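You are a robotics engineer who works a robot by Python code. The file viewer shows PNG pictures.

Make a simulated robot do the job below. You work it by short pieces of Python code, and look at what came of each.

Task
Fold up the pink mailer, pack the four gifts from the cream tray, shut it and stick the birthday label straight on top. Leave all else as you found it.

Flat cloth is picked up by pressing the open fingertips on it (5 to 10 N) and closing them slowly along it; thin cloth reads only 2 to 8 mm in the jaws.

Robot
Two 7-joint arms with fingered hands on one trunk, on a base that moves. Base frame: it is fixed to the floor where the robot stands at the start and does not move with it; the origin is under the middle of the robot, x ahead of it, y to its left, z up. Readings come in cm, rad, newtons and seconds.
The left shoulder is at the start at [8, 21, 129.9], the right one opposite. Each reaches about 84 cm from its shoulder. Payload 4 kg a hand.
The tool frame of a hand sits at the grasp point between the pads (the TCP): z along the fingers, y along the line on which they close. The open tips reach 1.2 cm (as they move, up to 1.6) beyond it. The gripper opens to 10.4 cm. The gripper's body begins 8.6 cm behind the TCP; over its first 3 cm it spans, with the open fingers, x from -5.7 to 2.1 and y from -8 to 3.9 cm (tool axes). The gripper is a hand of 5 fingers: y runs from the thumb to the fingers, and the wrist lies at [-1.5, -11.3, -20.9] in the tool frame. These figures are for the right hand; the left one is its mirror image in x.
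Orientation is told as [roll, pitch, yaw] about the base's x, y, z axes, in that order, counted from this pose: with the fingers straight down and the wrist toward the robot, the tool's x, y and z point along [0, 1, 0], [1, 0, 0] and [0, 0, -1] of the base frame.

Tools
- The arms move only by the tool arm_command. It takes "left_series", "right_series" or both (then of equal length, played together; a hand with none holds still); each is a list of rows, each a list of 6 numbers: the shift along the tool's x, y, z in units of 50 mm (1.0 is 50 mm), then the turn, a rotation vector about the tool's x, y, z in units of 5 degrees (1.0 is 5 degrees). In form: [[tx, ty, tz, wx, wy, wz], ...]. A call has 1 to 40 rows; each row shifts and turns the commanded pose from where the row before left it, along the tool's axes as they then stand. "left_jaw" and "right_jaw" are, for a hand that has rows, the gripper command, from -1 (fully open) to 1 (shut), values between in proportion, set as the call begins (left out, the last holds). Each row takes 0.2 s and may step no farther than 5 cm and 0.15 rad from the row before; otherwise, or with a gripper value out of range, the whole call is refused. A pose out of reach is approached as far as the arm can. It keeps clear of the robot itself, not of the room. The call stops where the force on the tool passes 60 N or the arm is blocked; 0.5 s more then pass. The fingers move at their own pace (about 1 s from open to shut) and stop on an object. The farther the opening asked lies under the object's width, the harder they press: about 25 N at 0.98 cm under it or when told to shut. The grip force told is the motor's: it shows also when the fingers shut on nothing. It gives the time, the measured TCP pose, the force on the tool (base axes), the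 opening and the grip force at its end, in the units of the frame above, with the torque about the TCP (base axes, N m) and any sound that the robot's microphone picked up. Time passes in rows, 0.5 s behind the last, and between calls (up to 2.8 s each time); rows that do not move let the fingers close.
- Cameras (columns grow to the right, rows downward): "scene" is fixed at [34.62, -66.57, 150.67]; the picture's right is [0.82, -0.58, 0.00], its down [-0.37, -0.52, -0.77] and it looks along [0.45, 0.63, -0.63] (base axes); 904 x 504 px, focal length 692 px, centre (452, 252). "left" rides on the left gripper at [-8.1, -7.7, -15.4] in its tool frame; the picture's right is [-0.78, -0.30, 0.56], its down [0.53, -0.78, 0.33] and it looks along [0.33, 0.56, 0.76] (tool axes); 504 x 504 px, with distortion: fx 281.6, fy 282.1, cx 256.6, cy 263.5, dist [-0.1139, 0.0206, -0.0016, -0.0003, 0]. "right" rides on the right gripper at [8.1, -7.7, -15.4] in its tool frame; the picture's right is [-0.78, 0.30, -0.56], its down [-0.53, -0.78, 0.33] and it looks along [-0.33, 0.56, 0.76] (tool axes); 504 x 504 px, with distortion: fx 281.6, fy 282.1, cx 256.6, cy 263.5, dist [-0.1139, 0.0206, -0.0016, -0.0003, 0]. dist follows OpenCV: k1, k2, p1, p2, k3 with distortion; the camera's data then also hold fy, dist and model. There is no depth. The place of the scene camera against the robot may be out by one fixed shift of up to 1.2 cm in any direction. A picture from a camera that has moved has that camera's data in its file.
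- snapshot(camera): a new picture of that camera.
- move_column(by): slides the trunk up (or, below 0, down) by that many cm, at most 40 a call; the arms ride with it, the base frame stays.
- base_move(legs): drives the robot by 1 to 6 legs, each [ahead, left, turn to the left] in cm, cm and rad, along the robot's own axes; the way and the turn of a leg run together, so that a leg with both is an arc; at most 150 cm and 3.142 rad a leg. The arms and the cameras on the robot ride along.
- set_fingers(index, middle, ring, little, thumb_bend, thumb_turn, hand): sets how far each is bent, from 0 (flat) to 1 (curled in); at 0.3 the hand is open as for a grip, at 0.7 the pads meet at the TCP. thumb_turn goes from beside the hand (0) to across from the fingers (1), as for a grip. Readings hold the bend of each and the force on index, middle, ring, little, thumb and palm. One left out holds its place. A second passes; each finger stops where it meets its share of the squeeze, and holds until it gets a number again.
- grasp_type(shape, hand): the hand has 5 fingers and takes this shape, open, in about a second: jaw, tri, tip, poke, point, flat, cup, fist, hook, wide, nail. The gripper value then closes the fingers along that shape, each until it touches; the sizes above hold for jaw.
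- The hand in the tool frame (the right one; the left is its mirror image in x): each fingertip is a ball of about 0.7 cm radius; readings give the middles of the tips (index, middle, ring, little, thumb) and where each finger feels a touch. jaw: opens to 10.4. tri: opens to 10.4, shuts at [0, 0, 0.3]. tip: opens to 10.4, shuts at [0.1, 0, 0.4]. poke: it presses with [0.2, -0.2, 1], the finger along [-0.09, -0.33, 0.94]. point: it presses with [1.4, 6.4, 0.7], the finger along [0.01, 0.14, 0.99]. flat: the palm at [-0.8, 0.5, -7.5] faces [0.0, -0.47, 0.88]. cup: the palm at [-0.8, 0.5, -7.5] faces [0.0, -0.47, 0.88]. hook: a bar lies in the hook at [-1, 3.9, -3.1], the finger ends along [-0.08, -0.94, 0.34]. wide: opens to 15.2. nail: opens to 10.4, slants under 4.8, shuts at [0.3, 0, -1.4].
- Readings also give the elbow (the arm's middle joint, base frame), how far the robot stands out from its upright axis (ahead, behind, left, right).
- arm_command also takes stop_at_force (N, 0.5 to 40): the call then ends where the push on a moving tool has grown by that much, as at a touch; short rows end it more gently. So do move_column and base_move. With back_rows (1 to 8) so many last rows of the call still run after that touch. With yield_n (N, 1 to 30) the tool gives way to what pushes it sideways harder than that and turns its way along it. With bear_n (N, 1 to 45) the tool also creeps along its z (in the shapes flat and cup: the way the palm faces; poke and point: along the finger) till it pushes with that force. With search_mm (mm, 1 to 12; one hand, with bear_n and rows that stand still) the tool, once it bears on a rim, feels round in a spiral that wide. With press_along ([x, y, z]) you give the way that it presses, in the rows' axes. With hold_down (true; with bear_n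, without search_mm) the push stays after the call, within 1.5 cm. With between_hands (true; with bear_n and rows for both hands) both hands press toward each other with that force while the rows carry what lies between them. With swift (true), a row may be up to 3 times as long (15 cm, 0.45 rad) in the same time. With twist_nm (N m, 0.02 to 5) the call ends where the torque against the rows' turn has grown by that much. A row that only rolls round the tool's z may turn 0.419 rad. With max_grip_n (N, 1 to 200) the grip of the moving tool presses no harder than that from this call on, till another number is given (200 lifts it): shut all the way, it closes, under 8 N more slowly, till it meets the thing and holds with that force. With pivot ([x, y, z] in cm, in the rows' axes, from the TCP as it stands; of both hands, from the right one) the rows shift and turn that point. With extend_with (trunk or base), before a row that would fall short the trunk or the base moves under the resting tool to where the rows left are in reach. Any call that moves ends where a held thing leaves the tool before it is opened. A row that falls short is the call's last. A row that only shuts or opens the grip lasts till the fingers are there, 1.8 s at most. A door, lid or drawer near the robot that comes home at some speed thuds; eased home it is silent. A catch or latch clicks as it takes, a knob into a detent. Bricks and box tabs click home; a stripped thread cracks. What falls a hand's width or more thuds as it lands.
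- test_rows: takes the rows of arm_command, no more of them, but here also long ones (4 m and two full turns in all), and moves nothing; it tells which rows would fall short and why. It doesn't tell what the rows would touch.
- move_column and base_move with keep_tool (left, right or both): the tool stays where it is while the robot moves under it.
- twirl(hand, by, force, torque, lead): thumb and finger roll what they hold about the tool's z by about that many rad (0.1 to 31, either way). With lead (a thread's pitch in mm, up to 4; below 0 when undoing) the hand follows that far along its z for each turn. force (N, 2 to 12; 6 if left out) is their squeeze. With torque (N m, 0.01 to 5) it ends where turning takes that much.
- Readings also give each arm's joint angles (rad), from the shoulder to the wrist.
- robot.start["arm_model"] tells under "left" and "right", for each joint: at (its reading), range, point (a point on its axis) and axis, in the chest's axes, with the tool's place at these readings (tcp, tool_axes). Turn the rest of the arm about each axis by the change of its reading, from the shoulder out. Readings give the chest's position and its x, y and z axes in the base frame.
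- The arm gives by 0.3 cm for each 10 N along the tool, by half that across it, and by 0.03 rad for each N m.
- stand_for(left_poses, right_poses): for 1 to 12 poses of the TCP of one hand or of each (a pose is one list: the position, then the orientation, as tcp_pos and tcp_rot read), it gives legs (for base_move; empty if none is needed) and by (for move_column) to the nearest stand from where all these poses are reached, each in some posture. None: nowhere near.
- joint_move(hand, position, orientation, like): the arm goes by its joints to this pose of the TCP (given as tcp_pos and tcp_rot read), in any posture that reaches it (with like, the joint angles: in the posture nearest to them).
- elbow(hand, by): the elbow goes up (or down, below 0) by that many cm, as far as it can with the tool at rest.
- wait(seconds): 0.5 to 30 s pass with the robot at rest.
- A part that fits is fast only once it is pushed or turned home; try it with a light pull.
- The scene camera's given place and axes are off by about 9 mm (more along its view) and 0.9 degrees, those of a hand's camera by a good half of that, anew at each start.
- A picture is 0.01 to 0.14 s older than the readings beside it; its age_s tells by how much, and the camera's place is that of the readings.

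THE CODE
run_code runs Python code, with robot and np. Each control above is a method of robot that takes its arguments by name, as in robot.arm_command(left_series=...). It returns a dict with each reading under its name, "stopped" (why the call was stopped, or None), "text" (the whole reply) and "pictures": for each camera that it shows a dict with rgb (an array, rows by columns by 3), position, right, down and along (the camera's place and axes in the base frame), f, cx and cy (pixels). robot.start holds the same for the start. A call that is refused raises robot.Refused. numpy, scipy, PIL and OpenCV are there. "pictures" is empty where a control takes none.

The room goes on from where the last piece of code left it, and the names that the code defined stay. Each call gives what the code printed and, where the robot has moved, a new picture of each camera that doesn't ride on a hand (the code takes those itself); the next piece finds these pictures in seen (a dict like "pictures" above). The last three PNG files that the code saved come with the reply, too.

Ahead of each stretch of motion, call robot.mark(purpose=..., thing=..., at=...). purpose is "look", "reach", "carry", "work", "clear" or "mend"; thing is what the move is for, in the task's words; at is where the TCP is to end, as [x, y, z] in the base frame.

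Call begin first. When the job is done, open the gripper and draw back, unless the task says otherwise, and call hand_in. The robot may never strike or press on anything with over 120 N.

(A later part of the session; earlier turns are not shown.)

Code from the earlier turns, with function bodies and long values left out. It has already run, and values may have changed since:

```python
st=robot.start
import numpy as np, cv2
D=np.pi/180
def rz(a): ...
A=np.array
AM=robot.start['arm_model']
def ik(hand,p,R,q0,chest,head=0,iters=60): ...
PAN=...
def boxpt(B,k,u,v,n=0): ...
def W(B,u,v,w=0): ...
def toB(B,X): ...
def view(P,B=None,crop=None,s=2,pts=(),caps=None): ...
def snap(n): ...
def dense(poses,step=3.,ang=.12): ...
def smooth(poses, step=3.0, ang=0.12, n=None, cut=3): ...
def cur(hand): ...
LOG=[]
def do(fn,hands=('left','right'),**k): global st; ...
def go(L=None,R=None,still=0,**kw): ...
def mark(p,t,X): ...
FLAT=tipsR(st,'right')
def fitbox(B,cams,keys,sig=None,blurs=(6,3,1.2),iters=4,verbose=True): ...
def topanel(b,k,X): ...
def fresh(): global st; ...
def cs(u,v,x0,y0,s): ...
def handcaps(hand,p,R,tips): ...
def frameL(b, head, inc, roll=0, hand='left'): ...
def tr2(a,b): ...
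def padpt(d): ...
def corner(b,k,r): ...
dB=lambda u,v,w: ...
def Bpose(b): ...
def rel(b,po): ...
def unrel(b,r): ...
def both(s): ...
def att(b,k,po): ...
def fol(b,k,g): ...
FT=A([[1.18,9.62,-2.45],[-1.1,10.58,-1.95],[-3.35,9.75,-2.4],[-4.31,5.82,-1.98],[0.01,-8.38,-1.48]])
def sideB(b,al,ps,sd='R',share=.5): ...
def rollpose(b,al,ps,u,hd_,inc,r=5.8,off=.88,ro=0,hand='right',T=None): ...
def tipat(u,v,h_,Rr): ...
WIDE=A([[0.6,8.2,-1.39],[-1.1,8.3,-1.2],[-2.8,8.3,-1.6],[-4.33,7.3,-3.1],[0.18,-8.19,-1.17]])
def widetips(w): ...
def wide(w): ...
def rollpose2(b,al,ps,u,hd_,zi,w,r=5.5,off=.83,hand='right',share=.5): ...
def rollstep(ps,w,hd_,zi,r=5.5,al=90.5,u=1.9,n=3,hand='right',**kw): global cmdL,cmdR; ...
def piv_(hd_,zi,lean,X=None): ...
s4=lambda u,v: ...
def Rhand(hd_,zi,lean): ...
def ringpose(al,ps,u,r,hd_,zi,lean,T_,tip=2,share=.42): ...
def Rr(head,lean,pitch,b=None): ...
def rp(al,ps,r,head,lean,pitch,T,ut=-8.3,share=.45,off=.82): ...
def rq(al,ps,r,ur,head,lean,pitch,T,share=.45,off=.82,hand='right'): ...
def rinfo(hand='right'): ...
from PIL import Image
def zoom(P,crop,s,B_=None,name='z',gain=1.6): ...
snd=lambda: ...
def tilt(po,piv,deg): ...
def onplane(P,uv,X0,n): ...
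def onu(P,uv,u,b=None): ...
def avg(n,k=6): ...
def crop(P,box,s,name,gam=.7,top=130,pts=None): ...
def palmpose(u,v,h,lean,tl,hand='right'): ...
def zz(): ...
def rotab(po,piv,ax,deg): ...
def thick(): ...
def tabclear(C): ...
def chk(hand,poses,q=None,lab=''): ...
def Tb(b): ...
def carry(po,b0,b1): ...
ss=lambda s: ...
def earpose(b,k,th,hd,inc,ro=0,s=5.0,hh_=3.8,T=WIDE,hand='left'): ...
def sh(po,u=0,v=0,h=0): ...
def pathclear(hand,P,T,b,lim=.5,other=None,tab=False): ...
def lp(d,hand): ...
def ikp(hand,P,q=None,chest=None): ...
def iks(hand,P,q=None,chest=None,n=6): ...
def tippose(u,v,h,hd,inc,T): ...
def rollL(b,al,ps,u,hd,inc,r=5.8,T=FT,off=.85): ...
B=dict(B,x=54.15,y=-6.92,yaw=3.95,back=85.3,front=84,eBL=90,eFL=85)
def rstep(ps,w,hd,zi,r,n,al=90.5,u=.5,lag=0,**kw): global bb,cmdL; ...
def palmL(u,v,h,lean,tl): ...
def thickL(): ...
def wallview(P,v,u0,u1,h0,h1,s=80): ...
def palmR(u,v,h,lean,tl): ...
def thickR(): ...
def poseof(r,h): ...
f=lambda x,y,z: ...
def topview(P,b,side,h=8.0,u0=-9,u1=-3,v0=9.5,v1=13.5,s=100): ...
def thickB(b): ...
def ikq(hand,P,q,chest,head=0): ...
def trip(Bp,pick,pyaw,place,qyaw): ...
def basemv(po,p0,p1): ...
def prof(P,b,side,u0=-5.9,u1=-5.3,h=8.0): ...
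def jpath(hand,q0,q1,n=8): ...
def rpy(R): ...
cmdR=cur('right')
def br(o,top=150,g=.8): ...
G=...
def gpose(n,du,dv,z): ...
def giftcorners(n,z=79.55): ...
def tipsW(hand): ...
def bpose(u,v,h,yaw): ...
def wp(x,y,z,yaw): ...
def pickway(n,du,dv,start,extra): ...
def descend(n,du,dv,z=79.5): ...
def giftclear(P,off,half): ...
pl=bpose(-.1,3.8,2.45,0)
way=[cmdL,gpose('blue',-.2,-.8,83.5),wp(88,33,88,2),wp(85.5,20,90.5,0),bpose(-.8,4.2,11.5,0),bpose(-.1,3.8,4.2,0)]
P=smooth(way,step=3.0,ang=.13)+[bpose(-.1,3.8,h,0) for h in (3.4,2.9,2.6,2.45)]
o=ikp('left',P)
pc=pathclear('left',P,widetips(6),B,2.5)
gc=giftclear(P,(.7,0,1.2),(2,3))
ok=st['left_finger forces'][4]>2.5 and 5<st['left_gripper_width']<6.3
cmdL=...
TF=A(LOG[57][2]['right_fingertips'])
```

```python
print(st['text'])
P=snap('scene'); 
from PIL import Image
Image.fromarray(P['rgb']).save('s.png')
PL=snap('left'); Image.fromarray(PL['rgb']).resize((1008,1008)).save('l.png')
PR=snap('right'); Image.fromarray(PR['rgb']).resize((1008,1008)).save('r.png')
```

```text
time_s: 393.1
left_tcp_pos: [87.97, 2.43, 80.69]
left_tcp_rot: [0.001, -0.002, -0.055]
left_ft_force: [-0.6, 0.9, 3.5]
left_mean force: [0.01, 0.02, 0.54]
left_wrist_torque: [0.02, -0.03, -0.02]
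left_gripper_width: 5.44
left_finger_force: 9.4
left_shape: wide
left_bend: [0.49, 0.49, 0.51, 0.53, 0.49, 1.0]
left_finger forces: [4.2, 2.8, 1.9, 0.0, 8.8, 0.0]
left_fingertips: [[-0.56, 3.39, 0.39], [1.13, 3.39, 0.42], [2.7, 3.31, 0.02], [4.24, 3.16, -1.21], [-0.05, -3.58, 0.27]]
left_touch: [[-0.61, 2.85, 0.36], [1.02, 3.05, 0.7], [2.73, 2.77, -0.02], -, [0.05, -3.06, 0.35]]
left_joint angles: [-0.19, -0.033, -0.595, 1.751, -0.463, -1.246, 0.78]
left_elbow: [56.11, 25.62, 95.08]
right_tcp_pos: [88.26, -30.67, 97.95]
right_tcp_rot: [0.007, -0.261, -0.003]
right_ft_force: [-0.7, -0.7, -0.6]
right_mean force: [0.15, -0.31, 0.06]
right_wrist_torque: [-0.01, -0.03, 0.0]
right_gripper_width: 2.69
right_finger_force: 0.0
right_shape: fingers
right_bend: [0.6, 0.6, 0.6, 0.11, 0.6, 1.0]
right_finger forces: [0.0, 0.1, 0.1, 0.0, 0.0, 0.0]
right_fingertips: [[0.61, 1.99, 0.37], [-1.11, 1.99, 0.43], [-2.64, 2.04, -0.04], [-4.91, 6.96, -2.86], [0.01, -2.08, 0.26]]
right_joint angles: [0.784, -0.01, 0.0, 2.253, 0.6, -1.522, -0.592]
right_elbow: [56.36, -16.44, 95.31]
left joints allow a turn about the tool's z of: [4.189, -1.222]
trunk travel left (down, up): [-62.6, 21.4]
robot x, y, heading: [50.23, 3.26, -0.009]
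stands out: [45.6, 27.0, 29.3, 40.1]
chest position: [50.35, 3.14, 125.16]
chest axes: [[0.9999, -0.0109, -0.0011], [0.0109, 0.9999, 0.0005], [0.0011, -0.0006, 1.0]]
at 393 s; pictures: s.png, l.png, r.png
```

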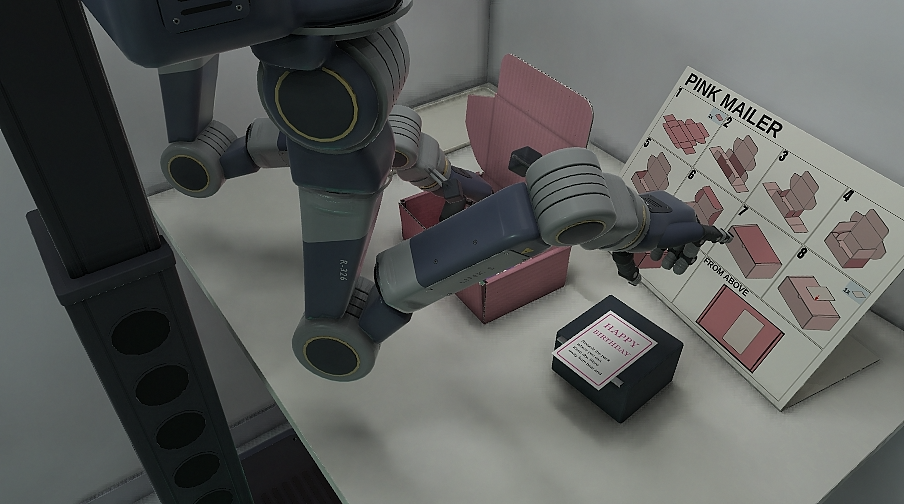

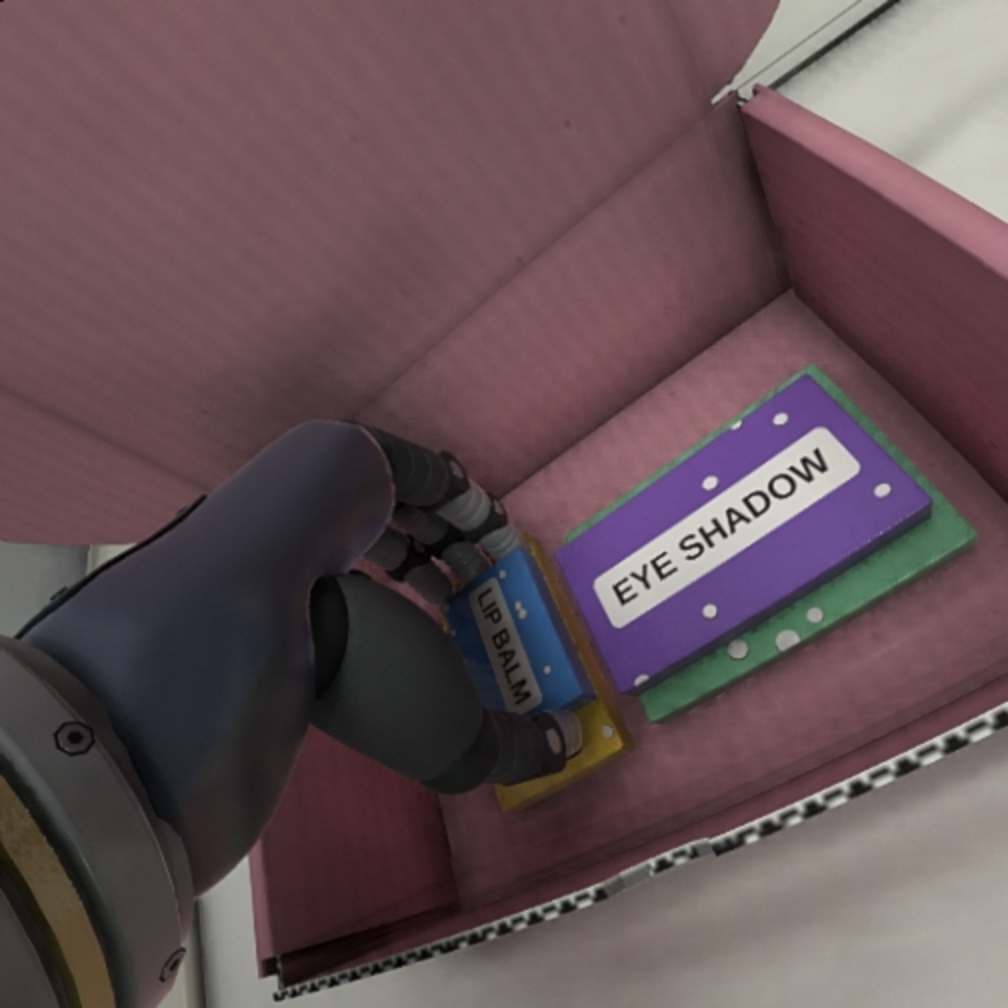

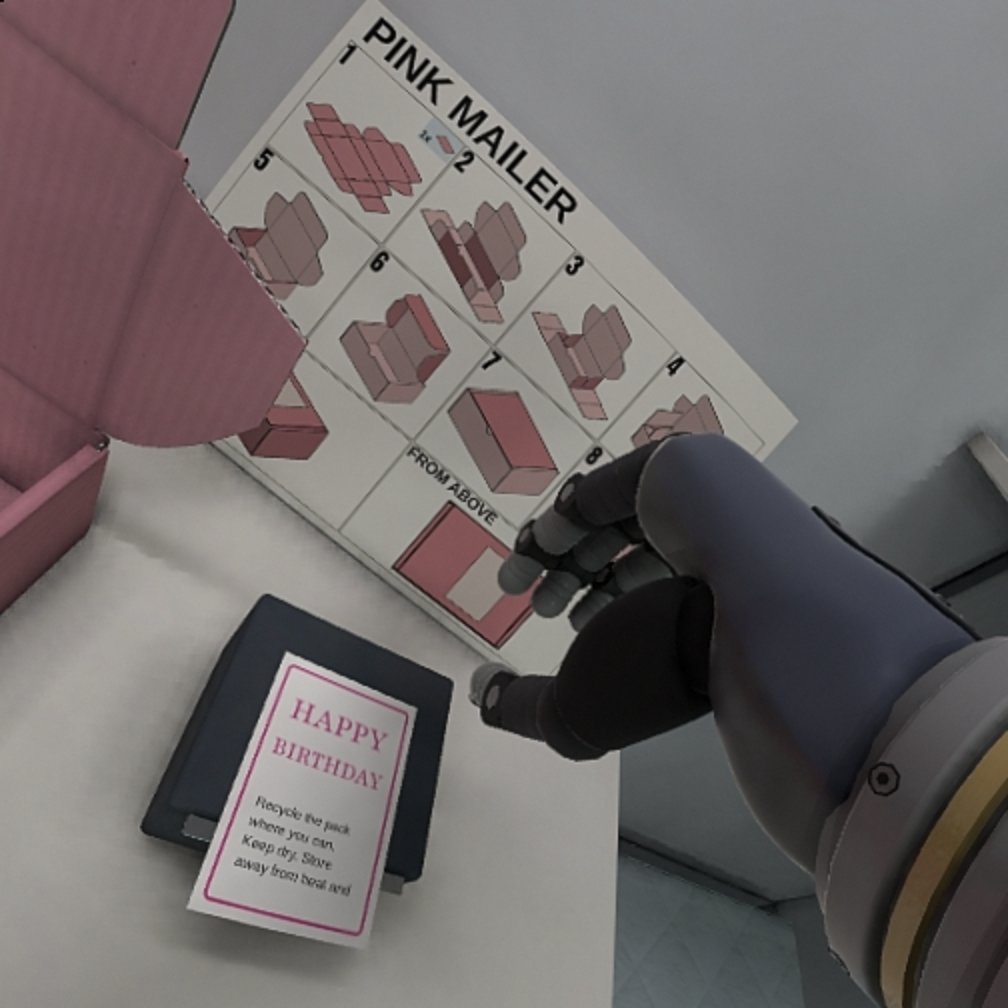

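```python
P=[cmdL,cmdL,cmdL]+dense([cmdL,sh(cmdL,-.3,0,4.5),sh(cmdL,-1.5,.6,10.3)],2.6,.12)[1:]
print(len(P)); 
T=[widetips(7.2)]*len(P)
print(pathclear('left',P,T,B,0.8))
mark('clear','gifts',P[-1][0])
r=go(L=P,left_jaw=wide(7.2)); cmdL=P[-1]
print(st['stopped']); snd()
PL=snap('left'); Image.fromarray(PL['rgb']).resize((1008,1008)).save('l.png')
```

```text
8
Traceback (most recent call last):
  File "code257", line 4, in <module>
    print(pathclear('left',P,T,B,0.8))
          ~~~~~~~~~^^^^^^^^^^^^^^^^^^
  File "code162", line 5, in pathclear
    C=handcaps(hand,*po,T)
  File "code72", line 4, in handcaps
    C=_hc(hand,p,R,tips); t=A(tips[4],float); m=M(hand,[1,1,1])
ValueError: matmul: Input operand 1 has a mismatch in its core dimension 0, with gufunc signature (n?,k),(k,m?)->(n?,m?) (size 5 is different from 3)
at 393 s; pictures: none, as the robot has not moved
```

```python
c=pathclear('left',P,widetips(7.2),B,0.8)
print(c)
for po in P: print(np.round(toB(B,po[0]),1))
```

```text
{}
[-0.1  3.8  2.5]
[-0.1  3.8  2.5]
[-0.1  3.8  2.5]
[-0.2  3.8  4.7]
[-0.4  3.8  7. ]
[-0.8  4.   8.9]
[-1.2  4.2 10.8]
[-1.6  4.4 12.8]
at 393 s; pictures: none, as the robot has not moved
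```

```python
mark('clear','gifts',P[-1][0])
r=go(L=P,left_jaw=wide(7.2)); cmdL=P[-1]
print(st['stopped']); snd()
PL=snap('left'); Image.fromarray(PL['rgb']).resize((1008,1008)).save('l.png')
```

```text
t 396.2 stopped: None
  left p [86.43, 3.16, 90.99] rpy [ 0.1  0.  -3.2] F [-0.3, 0.0, -0.7] w 7.32 ff [0.1, 0.0, 0.0, 0.1, 0.0, 0.0] elb [59.38, 24.81, 94.95] q [-0.24  0.09 -0.62  2.03 -0.41 -1.63  0.7 ]
  > left joints allow a turn about the tool's z of: [4.363, -0.524]
  err left [-0.04 -0.12  0.09] 0.1
None
[]
at 396 s; pictures: scene, l.png
```

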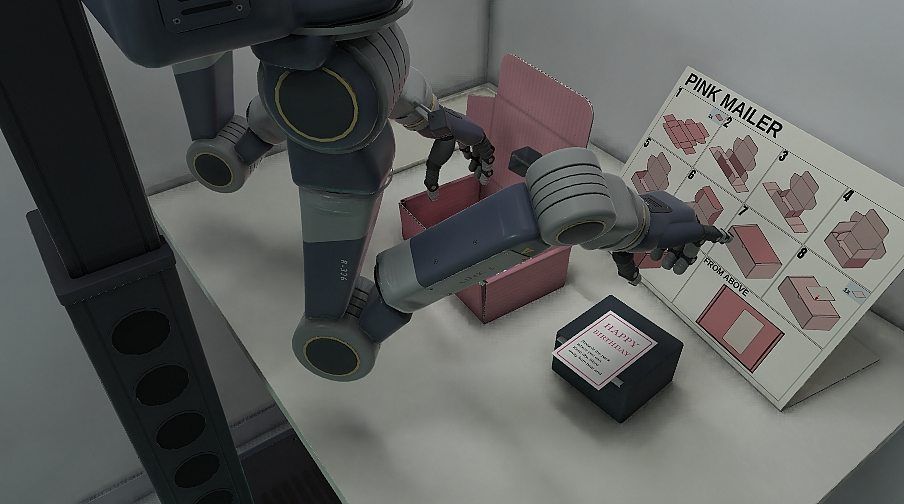

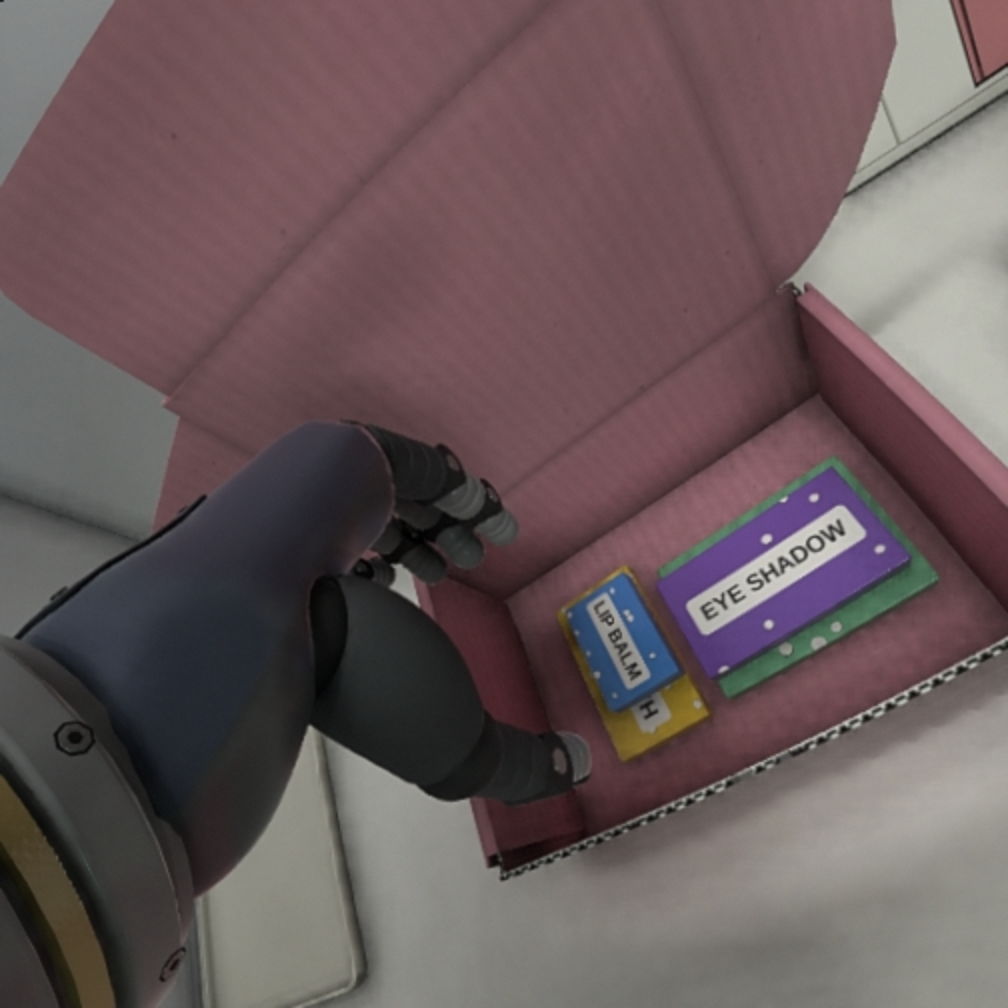

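```python
L_c0=avg('left',4); R_c0=avg('right',4); S_c0=avg('scene',4)
def sv(a,n): Image.fromarray(np.asarray(a).astype(np.uint8)).save(n)
sv(view(L_c0,B,None,2),'l.png'); sv(view(R_c0,B,None,2),'r.png'); sv(view(S_c0,B,(380,30,640,340),3),'s.png')
print(TF)
C=handcaps('right',np.zeros(3),np.eye(3),TF)
for c in C: print(c if not isinstance(c,tuple) else [np.round(x,1) if not isinstance(x,str) else x for x in c])
```

```text
[[ 1.18  9.59 -2.36]
 [-1.1  10.54 -1.87]
 [-3.38  9.8  -2.38]
 [-4.9   7.7  -3.6 ]
 [ 0.   -2.7   0.33]]
['idx1', array([ 1. ,  1.5, -7. ]), array([ 1.1,  5.5, -5.2]), np.float64(1.0)]
['idx2', array([ 1.1,  5.5, -5.2]), array([ 1.1,  8.3, -3.5]), np.float64(0.8)]
['idx3', array([ 1.1,  8.3, -3.5]), array([ 1.2,  9.6, -2.4]), np.float64(0.7)]
['mid1', array([-1. ,  2. , -6.8]), array([-1. ,  6. , -4.5]), np.float64(1.0)]
['mid2', array([-1. ,  6. , -4.5]), array([-1.1,  9. , -2.8]), np.float64(0.8)]
['mid3', array([-1.1,  9. , -2.8]), array([-1.1, 10.5, -1.9]), np.float64(0.7)]
['ring1', array([-2.9,  1.5, -7. ]), array([-3.1,  5.4, -4.8]), np.float64(1.0)]
['ring2', array([-3.1,  5.4, -4.8]), array([-3.3,  8.3, -3.2]), np.float64(0.8)]
['ring3', array([-3.3,  8.3, -3.2]), array([-3.4,  9.8, -2.4]), np.float64(0.7)]
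['lit1', array([-4.7,  0.4, -7.4]), array([-4.8,  3.8, -5.6]), np.float64(1.0)]
['lit2', array([-4.8,  3.8, -5.6]), array([-4.9,  6.4, -4.3]), np.float64(0.8)]
['lit3', array([-4.9,  6.4, -4.3]), array([-4.9,  7.7, -3.6]), np.float64(0.7)]
['thumb1', array([ 0.3, -2.3, -9.3]), array([ 0.2, -4.1, -4.8]), np.float64(1.4)]
['thumb2', array([ 0.2, -4.1, -4.8]), array([ 0.1, -3.7, -1.4]), np.float64(1.0)]
['thumb3', array([ 0.1, -3.7, -1.4]), array([ 0. , -2.7,  0.3]), np.float64(0.8)]
['palm', array([ 0.7,  1.5, -8.4]), array([ -0. ,  -4.3, -11.6]), np.float64(1.6)]
['palm', array([-1.7,  1.5, -8.4]), array([ -1.7,  -4.3, -11.6]), np.float64(1.6)]
['palm', array([-4.2,  1.5, -8.4]), array([ -3.4,  -4.3, -11.6]), np.float64(1.6)]
['wrist', array([ -1.5,  -5.8, -13.6]), array([ -1.5, -11.3, -20.9]), np.float64(4.2)]
['cam', array([  8.1,  -8.2, -16.4]), array([  5. ,  -8.2, -16.8]), np.float64(2.4)]
at 396 s; pictures: l.png, r.png, s.png
```

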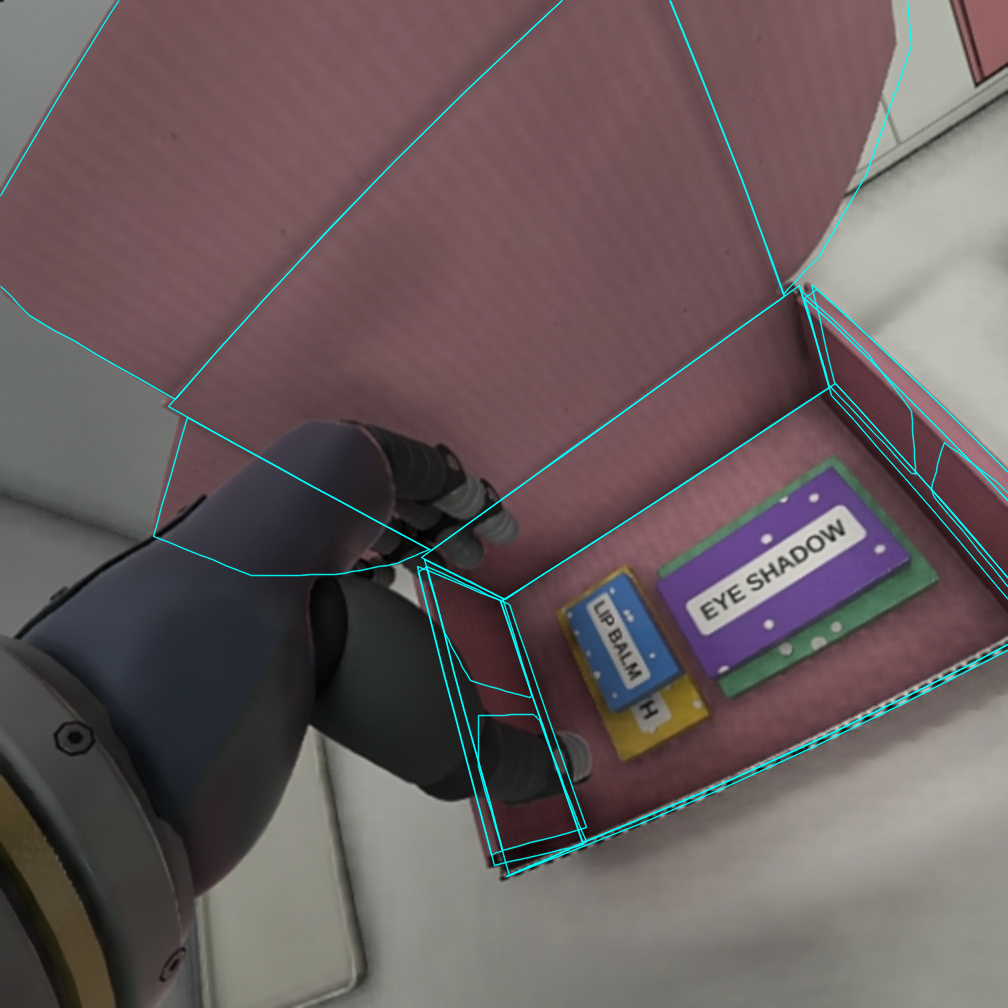

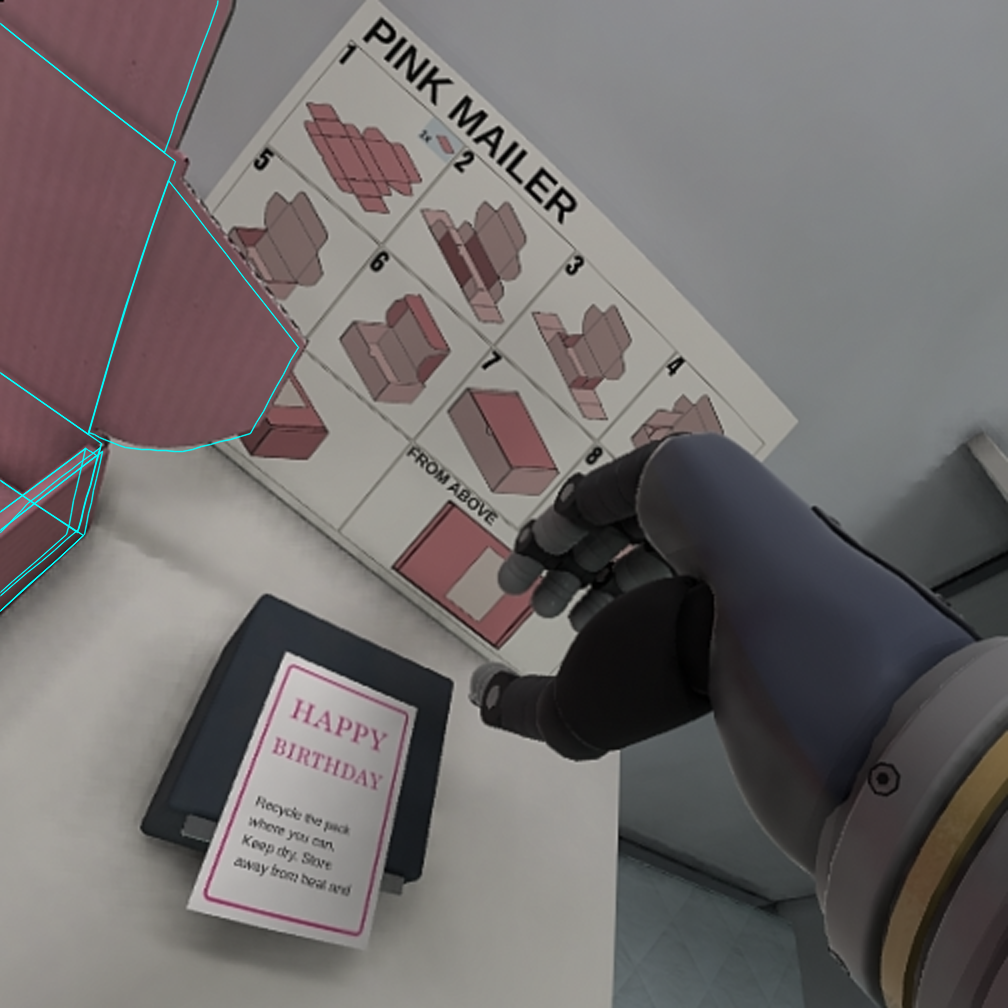

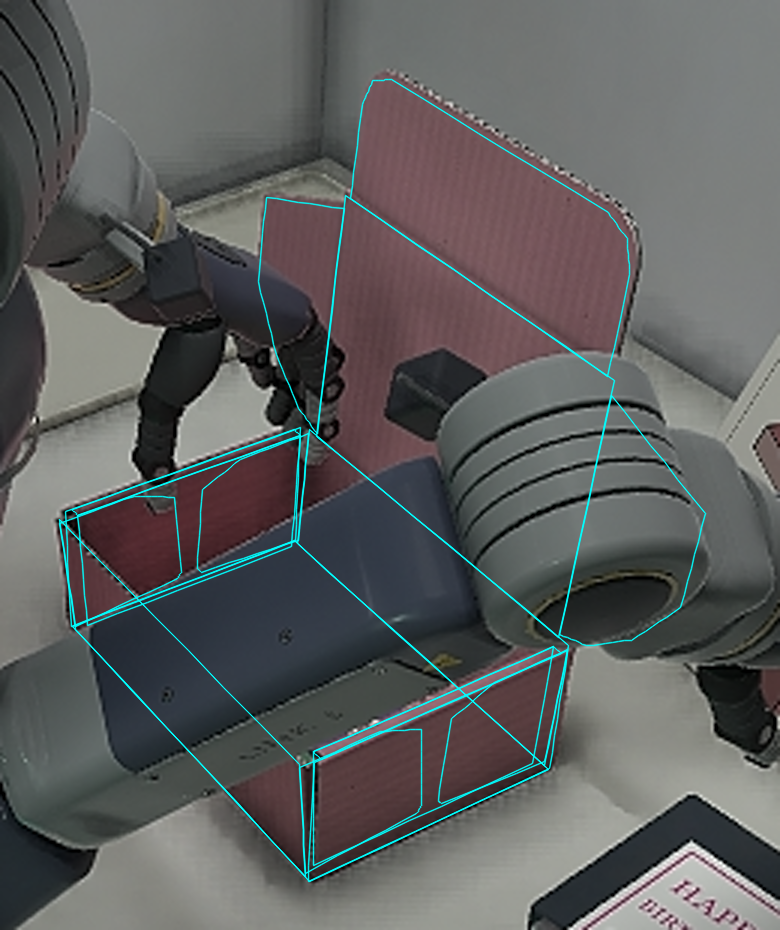

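```python
b=dict(B); b.update(tuck=0,dL=0,dR=0)
for cams in ([L_c0,R_c0,S_c0],[L_c0,R_c0],[L_c0],[S_c0]):
    b2=fitbox(dict(b),cams,['x','y','yaw','lid','tuck','dL','dR'],blurs=(3,1.2),verbose=False)
    print({k:round(float(b2[k]),2) for k in ['x','y','yaw','lid','tuck','dL','dR']}, np.round(toB(B,boxpt(b2,'tuck',15.15+14.4+7.1,0)),2))
print(np.round(toB(B,boxpt(B,'lid',15.15,0)),2),np.round(toB(B,boxpt(B,'lid',15.15+14.4,0)),2))
print(np.round(toB(B,boxpt(B,'dR',15.15+9,-17.25)),2))
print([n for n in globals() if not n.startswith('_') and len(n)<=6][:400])
```

```text
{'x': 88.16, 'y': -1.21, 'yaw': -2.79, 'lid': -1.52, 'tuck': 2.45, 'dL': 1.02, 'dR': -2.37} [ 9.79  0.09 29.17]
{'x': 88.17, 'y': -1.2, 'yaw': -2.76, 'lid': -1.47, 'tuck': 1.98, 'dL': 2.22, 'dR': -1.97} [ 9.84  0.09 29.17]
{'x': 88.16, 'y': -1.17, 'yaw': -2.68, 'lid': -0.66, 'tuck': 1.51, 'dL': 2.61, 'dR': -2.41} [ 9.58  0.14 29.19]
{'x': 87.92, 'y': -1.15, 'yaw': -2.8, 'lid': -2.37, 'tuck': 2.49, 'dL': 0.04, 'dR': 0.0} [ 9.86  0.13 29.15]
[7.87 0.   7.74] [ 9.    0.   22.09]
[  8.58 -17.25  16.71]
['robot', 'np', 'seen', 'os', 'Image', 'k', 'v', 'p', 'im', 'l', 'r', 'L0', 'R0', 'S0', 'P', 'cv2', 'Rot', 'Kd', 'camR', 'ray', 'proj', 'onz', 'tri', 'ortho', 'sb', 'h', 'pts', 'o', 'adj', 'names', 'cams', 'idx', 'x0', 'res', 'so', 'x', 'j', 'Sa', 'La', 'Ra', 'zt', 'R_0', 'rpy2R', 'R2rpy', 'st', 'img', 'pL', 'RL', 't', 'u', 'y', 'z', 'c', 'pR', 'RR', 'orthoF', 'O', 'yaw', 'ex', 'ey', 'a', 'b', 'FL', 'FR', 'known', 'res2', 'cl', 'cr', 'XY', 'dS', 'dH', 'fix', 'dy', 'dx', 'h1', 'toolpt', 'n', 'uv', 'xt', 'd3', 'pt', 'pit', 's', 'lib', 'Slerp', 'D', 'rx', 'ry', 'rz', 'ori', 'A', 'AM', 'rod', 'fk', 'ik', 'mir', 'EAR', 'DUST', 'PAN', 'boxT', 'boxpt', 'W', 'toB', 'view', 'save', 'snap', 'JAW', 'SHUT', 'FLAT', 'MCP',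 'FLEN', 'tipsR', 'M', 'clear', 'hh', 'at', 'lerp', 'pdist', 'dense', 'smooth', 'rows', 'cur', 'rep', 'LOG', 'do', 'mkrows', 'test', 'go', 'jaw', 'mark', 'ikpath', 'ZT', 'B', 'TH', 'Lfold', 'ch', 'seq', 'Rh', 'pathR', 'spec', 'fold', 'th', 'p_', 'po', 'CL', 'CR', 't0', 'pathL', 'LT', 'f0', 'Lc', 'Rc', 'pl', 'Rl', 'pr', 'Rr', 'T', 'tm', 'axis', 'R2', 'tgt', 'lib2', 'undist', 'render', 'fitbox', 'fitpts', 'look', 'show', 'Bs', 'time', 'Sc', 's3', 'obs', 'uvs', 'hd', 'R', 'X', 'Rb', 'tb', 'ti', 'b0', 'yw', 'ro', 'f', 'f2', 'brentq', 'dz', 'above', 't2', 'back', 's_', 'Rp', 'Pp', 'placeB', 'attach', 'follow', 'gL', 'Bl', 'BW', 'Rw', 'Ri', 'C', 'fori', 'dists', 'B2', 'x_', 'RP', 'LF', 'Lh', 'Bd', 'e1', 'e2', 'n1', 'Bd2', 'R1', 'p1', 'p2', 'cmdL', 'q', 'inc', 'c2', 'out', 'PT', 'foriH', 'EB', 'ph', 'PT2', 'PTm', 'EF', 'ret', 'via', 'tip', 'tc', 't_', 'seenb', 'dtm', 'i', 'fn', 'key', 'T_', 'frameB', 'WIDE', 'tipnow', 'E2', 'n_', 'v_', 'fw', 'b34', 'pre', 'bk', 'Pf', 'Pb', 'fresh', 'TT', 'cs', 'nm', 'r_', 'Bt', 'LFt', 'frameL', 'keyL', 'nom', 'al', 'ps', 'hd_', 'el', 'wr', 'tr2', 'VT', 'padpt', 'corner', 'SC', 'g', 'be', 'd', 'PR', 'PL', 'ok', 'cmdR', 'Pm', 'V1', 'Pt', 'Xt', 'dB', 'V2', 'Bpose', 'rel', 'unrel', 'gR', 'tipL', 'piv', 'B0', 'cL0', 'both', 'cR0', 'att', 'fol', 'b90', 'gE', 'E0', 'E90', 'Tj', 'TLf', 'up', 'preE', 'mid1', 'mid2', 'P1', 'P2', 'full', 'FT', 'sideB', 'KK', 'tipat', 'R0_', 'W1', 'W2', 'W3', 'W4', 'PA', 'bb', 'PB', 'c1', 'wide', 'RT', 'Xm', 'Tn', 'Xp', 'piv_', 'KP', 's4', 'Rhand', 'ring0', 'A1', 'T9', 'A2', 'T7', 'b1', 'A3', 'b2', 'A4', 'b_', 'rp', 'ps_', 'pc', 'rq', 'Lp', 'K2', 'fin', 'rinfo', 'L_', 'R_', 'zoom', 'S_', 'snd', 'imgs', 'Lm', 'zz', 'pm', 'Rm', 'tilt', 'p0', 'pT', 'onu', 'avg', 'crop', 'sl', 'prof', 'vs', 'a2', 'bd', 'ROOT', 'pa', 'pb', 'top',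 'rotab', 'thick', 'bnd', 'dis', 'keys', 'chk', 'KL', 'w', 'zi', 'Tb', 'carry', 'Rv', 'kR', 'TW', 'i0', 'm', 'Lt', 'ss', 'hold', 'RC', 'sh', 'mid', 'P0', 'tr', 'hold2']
at 396 s; pictures: none, as the robot has not moved
```

```python
B.update(x=88.08,y=-1.19,yaw=-2.8,lid=-1.5,tuck=2.0,dL=0,dR=0)
FD=A([0,.875,.485]); FD=FD/np.linalg.norm(FD); NN=A([0,-FD[2],FD[1]])
def flat(hand,X,f,n,s,x,nn=-5.85):
    # X box coords; f,n directions in box coords
    fW=dB(*f); fW/=np.linalg.norm(fW); nW=dB(*n); nW=nW-fW*(nW@fW); nW/=np.linalg.norm(nW)
    R=np.c_[np.cross(fW,nW),fW,nW]@np.c_[[1,0,0],FD,NN].T
    pt=A([x if hand=='right' else -x,0,0])+s*FD+nn*NN
    return (W(B,*X)-R@pt,R)
TF7=TF.copy(); TF7[4]=[0,-.8,.3]
cs_=lambda a:(np.cos(a*D),np.sin(a*D))
def tuckpose(th,gam,v=-2,dr=0,du=0,s=-.3,b=None):
    b=b or B
    cr=toB(B,boxpt(b,'lid',15.15+14.4,0)); lam=(90-b['back'])-b['lid']
    c,s_=cs_(th-lam); X=A([cr[0]-7.1*s_+du+.1,v,cr[2]+7.1*c+dr])
    c,s_=cs_(gam); return flat('right',X,(c,0,-s_),(-s_,0,-c),s,-1)
def clap(hand,al,gam,roll=0,a=10.8,phi=None,dv=0,du=0,s=-.3):
    sg=-1 if hand=='right' else 1
    phi=-((90-B['back'])-B['lid']) if phi is None else phi
    c,s_=cs_(phi); E=A([7.87-a*s_,sg*10.4,7.74+a*c])
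    ca,sa=cs_(al); X=E+A([-6.85*sa+du,sg*(6.85*ca+.15*sa+dv),0])
    cg,sg_=cs_(gam); cr,sr=cs_(roll)
    f=A([cg,-sg*sg_,0]); n=A([-sg_,-sg*cg,0])*cr+A([0,0,-sr])
    # roll about the index axis: contact kept on the horizontal side of the finger
    Xa=X-.95*A([-sg_,-sg*cg,0])
    return flat(hand,Xa,f,n,s,1.05,nn=-6.8)
qR=A(st['right_joint angles']); qL=A(st['left_joint angles'])
for bx,cz in ((35.2,125),(32,125),(35.2,130),(38,130)):
    chest=A([bx+.1,3.3,cz]); print('---',chest)
    q=qR
    for nm,po in (('tuck0',tuckpose(2,12)),('tuck20',tuckpose(22,-8)),('tuck88',tuckpose(88,-8)),('c0',clap('right',0,10)),('c22',clap('right',22,-10)),('c97',clap('right',97,-7,10)),('c46',clap('right',97,-7,10,phi=46))):
        q,e,el,wr=ik('right',po[0],po[1],q,chest,-.01); print(nm,np.round(q,2),round(e,2),np.round(el),np.round(wr,1))
    q=qL
    for nm,po in (('c0',clap('left',0,10)),('c22',clap('left',22,-10)),('c97',clap('left',97,-7,10)),('c46',clap('left',97,-7,10,phi=46))):
        q,e,el,wr=ik('left',po[0],po[1],q,chest,-.01); print('L',nm,np.round(q,2),round(e,2),np.round(el),np.round(wr,1))
print([j['range'] for j in AM['right']['joints']] if 'joints' in AM['right'] else AM['right'].keys())
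```

```text
--- [ 35.3   3.3 125. ]
tuck0 [-0.    0.68 -0.54  1.55 -0.17 -1.36  0.59] 0.0 [ 61. -19. 101.] [ 79.7  -3.3 118.2]
tuck20 [ 0.07  0.42 -0.65  1.66 -0.57 -0.98  0.79] 0.0 [ 54. -20.  97.] [ 74.6  -3.  111.2]
tuck88 [ 0.11  0.17 -0.7   1.71 -0.78 -0.86  0.9 ] 0.0 [ 47. -19.  95.] [ 69.6  -2.8 105.2]
c0 [ 0.63  0.28 -0.46  1.19  1.82 -0.76 -0.17] 0.0 [ 48. -22.  96.] [ 77.3 -28.2  94.1]
c22 [ 0.54  0.06 -0.46  1.42  1.93 -0.29 -0.34] 0.02 [ 43. -19.  95.] [ 72.7 -20.7  94.1]
c97 [ 0.49 -0.08 -0.55  1.57  1.53 -0.18 -0.17] 0.02 [ 39. -17.  95.] [ 68.9 -14.8  95.2]
c46 [ 0.62 -0.43 -0.47  1.66  1.87 -0.42 -0.72] 0.0 [ 31. -10.  98.] [ 60.2 -14.4  91.9]
L c0 [ 0.19  0.3  -0.17  1.15  1.77 -0.68 -0.2 ] 0.01 [50. 26. 96.] [80.  26.8 94.1]
L c22 [-0.14  0.13 -0.    1.35  2.13 -0.18 -0.57] 0.03 [45. 24. 95.] [74.7 19.7 94.1]
L c97 [-0.25  0.03 -0.11  1.48  2.09  0.02 -0.68] 0.02 [42. 25. 95.] [70.3 14.2 95.2]
L c46 [ 0.57 -0.36 -0.71  1.59  2.11 -0.25 -0.96] 0.01 [32. 19. 97.] [61.6 14.7 91.9]
--- [ 32.1   3.3 125. ]
tuck0 [-0.02  0.76 -0.51  1.42 -0.14 -1.29  0.58] 0.0 [ 59. -18. 102.] [ 79.7  -3.3 118.2]
tuck20 [ 0.04  0.51 -0.61  1.54 -0.53 -0.94  0.8 ] 0.0 [ 53. -19.  98.] [ 74.6  -3.  111.2]
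tuck88 [ 0.07  0.27 -0.65  1.61 -0.73 -0.84  0.91] 0.03 [ 46. -19.  96.] [ 69.6  -2.8 105.2]
c0 [ 0.63  0.41 -0.56  1.06  1.98 -0.7  -0.24] 0.02 [ 48. -25.  97.] [ 77.3 -28.2  94.1]
c22 [ 0.47  0.18 -0.46  1.31  2.08 -0.24 -0.44] 0.01 [ 43. -20.  95.] [ 72.7 -20.7  94.1]
c97 [ 0.62  0.05 -0.75  1.47  1.53 -0.11 -0.09] 0.02 [ 39. -19.  95.] [ 68.9 -14.8  95.2]
c46 [ 0.76 -0.33 -0.62  1.6   1.8  -0.39 -0.64] 0.0 [ 31. -11.  97.] [ 60.2 -14.4  91.9]
L c0 [ 0.14  0.42 -0.13  1.    1.82 -0.69 -0.25] 0.0 [50. 26. 97.] [80.  26.8 94.1]
L c22 [-0.21  0.24  0.1   1.23  2.08 -0.21 -0.54] 0.02 [45. 23. 95.] [74.6 19.7 94.1]
L c97 [-0.07  0.14 -0.29  1.37  2.02  0.02 -0.57] 0.03 [42. 25. 95.] [70.3 14.2 95.1]
L c46 [ 0.66 -0.24 -0.84  1.52  2.18 -0.19 -0.96] 0.01 [32. 20. 96.] [61.6 14.7 91.9]
--- [ 35.3   3.3 130. ]
tuck0 [ 0.02  0.59 -0.57  1.5  -0.22 -1.22  0.64] 0.0 [ 58. -19. 104.] [ 79.7  -3.3 118.2]
tuck20 [ 0.07  0.34 -0.65  1.57 -0.68 -0.85  0.9 ] 0.01 [ 51. -20. 101.] [ 74.6  -3.1 111.2]
tuck88 [ 0.1   0.12 -0.67  1.58 -0.93 -0.73  1.06] 0.03 [ 45. -19. 100.] [ 69.6  -2.8 105.2]
c0 [ 0.58  0.3  -0.42  1.    1.99 -0.8  -0.41] 0.01 [ 49. -22. 101.] [ 77.3 -28.2  94.1]
c22 [ 0.33  0.08 -0.26  1.23  2.33 -0.38 -0.77] 0.01 [ 43. -18. 100.] [ 72.7 -20.7  94.1]
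c97 [ 0.31 -0.06 -0.39  1.39  2.33 -0.23 -0.97] 0.02 [ 39. -17. 100.] [ 68.9 -14.8  95.2]
c46 [ 0.4  -0.34 -0.35  1.47  2.36 -0.43 -1.14] 0.0 [ 32. -14. 102.] [ 60.2 -14.4  91.9]
L c0 [ 0.14  0.33 -0.12  0.95  1.96 -0.74 -0.45] 0.01 [ 51.  26. 101.] [80.  26.8 94.1]
L c22 [-0.44  0.16  0.36  1.16  2.44 -0.33 -0.95] 0.01 [ 45.  22. 100.] [74.7 19.7 94.1]
L c97 [-1.34  0.09  1.08  1.3   2.68 -0.17 -1.36] 0.02 [ 42.  22. 100.] [70.3 14.3 95.2]
L c46 [ 0.31 -0.25 -0.56  1.39  2.84 -0.32 -1.58] 0.01 [ 34.  23. 101.] [61.6 14.7 91.9]
--- [ 38.1   3.3 130. ]
tuck0 [ 0.04  0.52 -0.6   1.61 -0.25 -1.27  0.64] 0.0 [ 59. -19. 103.] [ 79.7  -3.3 118.2]
tuck20 [ 0.11  0.26 -0.69  1.67 -0.72 -0.87  0.88] 0.01 [ 52. -20. 101.] [ 74.6  -3.1 111.2]
tuck88 [ 0.14  0.02 -0.71  1.66 -0.99 -0.73  1.06] 0.0 [ 45. -19. 100.] [ 69.6  -2.8 105.2]
c0 [ 0.34  0.19 -0.02  1.11  1.8  -0.9  -0.35] 0.0 [ 49. -19. 100.] [ 77.3 -28.2  94.1]
c22 [ 0.18 -0.02 -0.07  1.32  2.26 -0.4  -0.73] 0.01 [ 43. -17. 100.] [ 72.7 -20.7  94.1]
c97 [ 0.21 -0.15 -0.27  1.47  2.33 -0.25 -0.99] 0.01 [ 39. -17. 101.] [ 68.9 -14.8  95.2]
c46 [ 0.35 -0.42 -0.29  1.51  2.37 -0.47 -1.17] 0.0 [ 32. -13. 103.] [ 60.2 -14.4  91.9]
L c0 [ 0.18  0.23 -0.14  1.07  1.92 -0.73 -0.42] 0.0 [ 51.  25. 100.] [80.  26.8 94.1]
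L c22 [-0.35  0.06  0.21  1.25  2.61 -0.3  -1.07] 0.02 [ 45.  24. 100.] [74.7 19.7 94.1]
L c97 [ 0.76 -0.09 -1.04  1.38  2.84 -0.17 -1.52] 0.03 [ 42.  23. 100.] [70.3 14.3 95.2]
L c46 [ 0.25 -0.34 -0.49  1.45  2.81 -0.35 -1.59] 0.01 [ 34.  22. 102.] [61.6 14.7 91.9]
dict_keys(['at', 'range', 'point', 'axis', 'slides', 'tcp', 'tool_axes'])
at 396 s; pictures: none, as the robot has not moved
```

```python
print(AM['right']['range'])
def hang(hand,po,chest,head,q0,out=0):
    # posture whose elbow hangs in the vertical plane through shoulder and wrist (plus 'out' cm outward)
    best=None
    for d0 in np.linspace(-1,1,9):
        q=A(q0,float).copy(); q[0]+=d0*(1 if hand=='right' else -1)*.6
        q,e,el,wr=ik(hand,po[0],po[1],q,chest,head)
        if e>.3: continue
        sg=-1 if hand=='right' else 1
        lat=(rz(-np.degrees(head))@(el-chest))[1]*sg-21
        c=abs(lat-out)
        if best is None or c<best[0]: best=(c,q,e,el,wr)
    return best[1:]
for cz in (121,125,129):
    chest=A([31.1,1.6,cz]); print('---',chest)
    q=qR
    for nm,po in (('tuck0',tuckpose(2,12)),('tuck88',tuckpose(88,-8)),('c0',clap('right',0,10)),('c22',clap('right',22,-10)),('c60',clap('right',60,-10,5)),('c97',clap('right',97,-7,10)),('c20',clap('right',97,-7,10,phi=20)),('c46',clap('right',97,-7,10,phi=46))):
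        q,e,el,wr=hang('right',po,chest,-.049,q); print(nm,np.round(q,2),round(e,2),np.round(el),np.round(wr,1))
```

```text
[[-1.8675, 1.8675], [-1.15192, 2.16421], [-2.56563, 2.56563], [0.03491, 2.56563], [-2.86234, 2.86234], [-2.00713, 2.00713], [-3.00197, 3.00197]]
--- [ 31.1   1.6 121. ]
tuck0 [ 0.02  0.93 -0.66  1.37 -0.02 -1.37  0.68] 0.02 [ 62. -21. 102.] [ 79.7  -3.3 118.2]
tuck88 [ 0.07  0.41 -0.74  1.62 -0.64 -0.99  0.9 ] 0.0 [ 49. -21.  93.] [ 69.6  -2.8 105.2]
c0 [ 0.43  0.4  -0.3   1.17  1.71 -0.69 -0.03] 0.0 [ 48. -24.  93.] [ 77.3 -28.2  94.1]
c22 [ 0.16  0.2  -0.15  1.4   1.46 -0.21  0.14] 0.01 [ 43. -20.  91.] [ 72.7 -20.7  94.1]
c60 [ 0.08  0.09 -0.15  1.53  1.   -0.16  0.51] 0.03 [ 40. -20.  91.] [ 69.4 -17.9  94.6]
c97 [-0.    0.09 -0.16  1.55  0.53 -0.16  0.9 ] 0.02 [ 40. -20.  91.] [ 68.9 -14.8  95.2]
c20 [ 0.09 -0.07 -0.26  1.68  0.56 -0.14  0.83] 0.01 [ 35. -20.  91.] [ 64.3 -14.6  94.6]
c46 [-0.27 -0.21  0.03  1.71  1.23 -0.    0.19] 0.03 [ 31. -21.  92.] [ 60.2 -14.4  92. ]
--- [ 31.1   1.6 125. ]
tuck0 [-0.01  0.82 -0.6   1.34 -0.11 -1.28  0.67] 0.0 [ 60. -20. 103.] [ 79.7  -3.3 118.2]
tuck88 [-0.04  0.32 -0.58  1.54 -0.76 -0.86  0.95] 0.0 [ 47. -20.  96.] [ 69.6  -2.8 105.2]
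c0 [ 0.23  0.39 -0.01  1.04  1.73 -0.78 -0.21] 0.0 [ 48. -22.  97.] [ 77.3 -28.2  94.1]
c22 [ 0.13  0.19 -0.12  1.27  2.03 -0.24 -0.45] 0.02 [ 43. -20.  95.] [ 72.7 -20.7  94.1]
c60 [ 0.1   0.08 -0.17  1.41  1.91 -0.14 -0.41] 0.02 [ 39. -20.  95.] [ 69.4 -17.8  94.6]
c97 [ 0.07  0.08 -0.24  1.43  1.47 -0.07 -0.05] 0.03 [ 39. -20.  95.] [ 68.9 -14.8  95.1]
c20 [ 0.03 -0.08 -0.2   1.55  1.77 -0.07 -0.38] 0.03 [ 35. -20.  95.] [ 64.3 -14.6  94.6]
c46 [ 0.42 -0.23 -0.49  1.57  2.18 -0.21 -0.9 ] 0.01 [ 31. -17.  96.] [ 60.2 -14.4  91.9]
--- [ 31.1   1.6 129. ]
tuck0 [ 0.    0.76 -0.63  1.31 -0.15 -1.18  0.71] 0.0 [ 58. -21. 106.] [ 79.7  -3.3 118.2]
tuck88 [-0.05  0.28 -0.57  1.45 -0.87 -0.77  1.08] 0.0 [ 46. -20. 100.] [ 69.6  -2.8 105.2]
c0 [ 0.12  0.41  0.19  0.87  1.75 -0.85 -0.39] 0.0 [ 49. -20. 101.] [ 77.3 -28.2  94.1]
c22 [-0.07  0.21  0.14  1.12  2.27 -0.35 -0.76] 0.01 [ 43. -19.  99.] [ 72.7 -20.7  94.1]
c60 [ 0.07  0.1  -0.14  1.26  2.5  -0.22 -1.01] 0.02 [ 40. -20.  99.] [ 69.4 -17.9  94.7]
c97 [ 0.04  0.09 -0.22  1.29  2.6  -0.14 -1.18] 0.02 [ 40. -20.  99.] [ 68.9 -14.8  95.2]
c20 [ 0.06 -0.06 -0.22  1.41  2.67 -0.17 -1.29] 0.02 [ 35. -20.  99.] [ 64.3 -14.6  94.6]
c46 [ 0.2  -0.19 -0.34  1.41  2.73 -0.28 -1.4 ] 0.01 [ 32. -19. 100.] [ 60.2 -14.4  91.9]
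at 396 s; pictures: none, as the robot has not moved
```

```python
p0=A(st['robot x, y, heading']); 
tg=basemv(cmdR,p0,A([31,1.6,-.049]))
mark('reach','pink mailer lid',tg[0])
r=do('base_move',legs=[[-19.2,-2.2,-.04]])
p1=A(st['robot x, y, heading']); print(p1,st['chest position'])
cmdL=basemv(cmdL,p0,p1); cmdR=basemv(cmdR,p0,p1)
print(np.round(cmdL[0]-cur('left')[0],2),np.round(cmdR[0]-cur('right')[0],2))
L_c1=avg('left',4); R_c1=avg('right',4); S_c1=avg('scene',4)
sv(view(L_c1,B,None,2),'l.png'); sv(view(R_c1,B,None,2),'r.png'); sv(view(S_c1,B,(380,30,640,340),3),'s.png')
```

```text
t 398.4 stopped: None
  left p [67.44, -0.09, 90.87] rpy [-0.1  0.1 -5.6] F [-0.7, 0.5, 0.3] w 7.32 ff [0.0, 0.0, 0.0, 0.0, 0.0, 0.0] elb [41.4, 22.7, 94.91] q [-0.24  0.09 -0.62  2.03 -0.41 -1.63  0.7 ]
  right p [67.91, -34.06, 97.96] rpy [  0.3 -15.   -2.6] F [0.4, 0.0, -0.5] w 2.69 ff [0.0, 0.1, 0.0, 0.0, 0.0, 0.0] elb [36.66, -17.97, 95.32] q [ 0.78 -0.01  0.    2.25  0.6  -1.52 -0.59]
[30.91  1.4  -0.05] [31.33, 1.11, 124.99]
[-0.32 -0.12  0.03] [-0.58 -0.15  0.1 ]
at 398 s; pictures: scene, l.png, r.png, s.png
```

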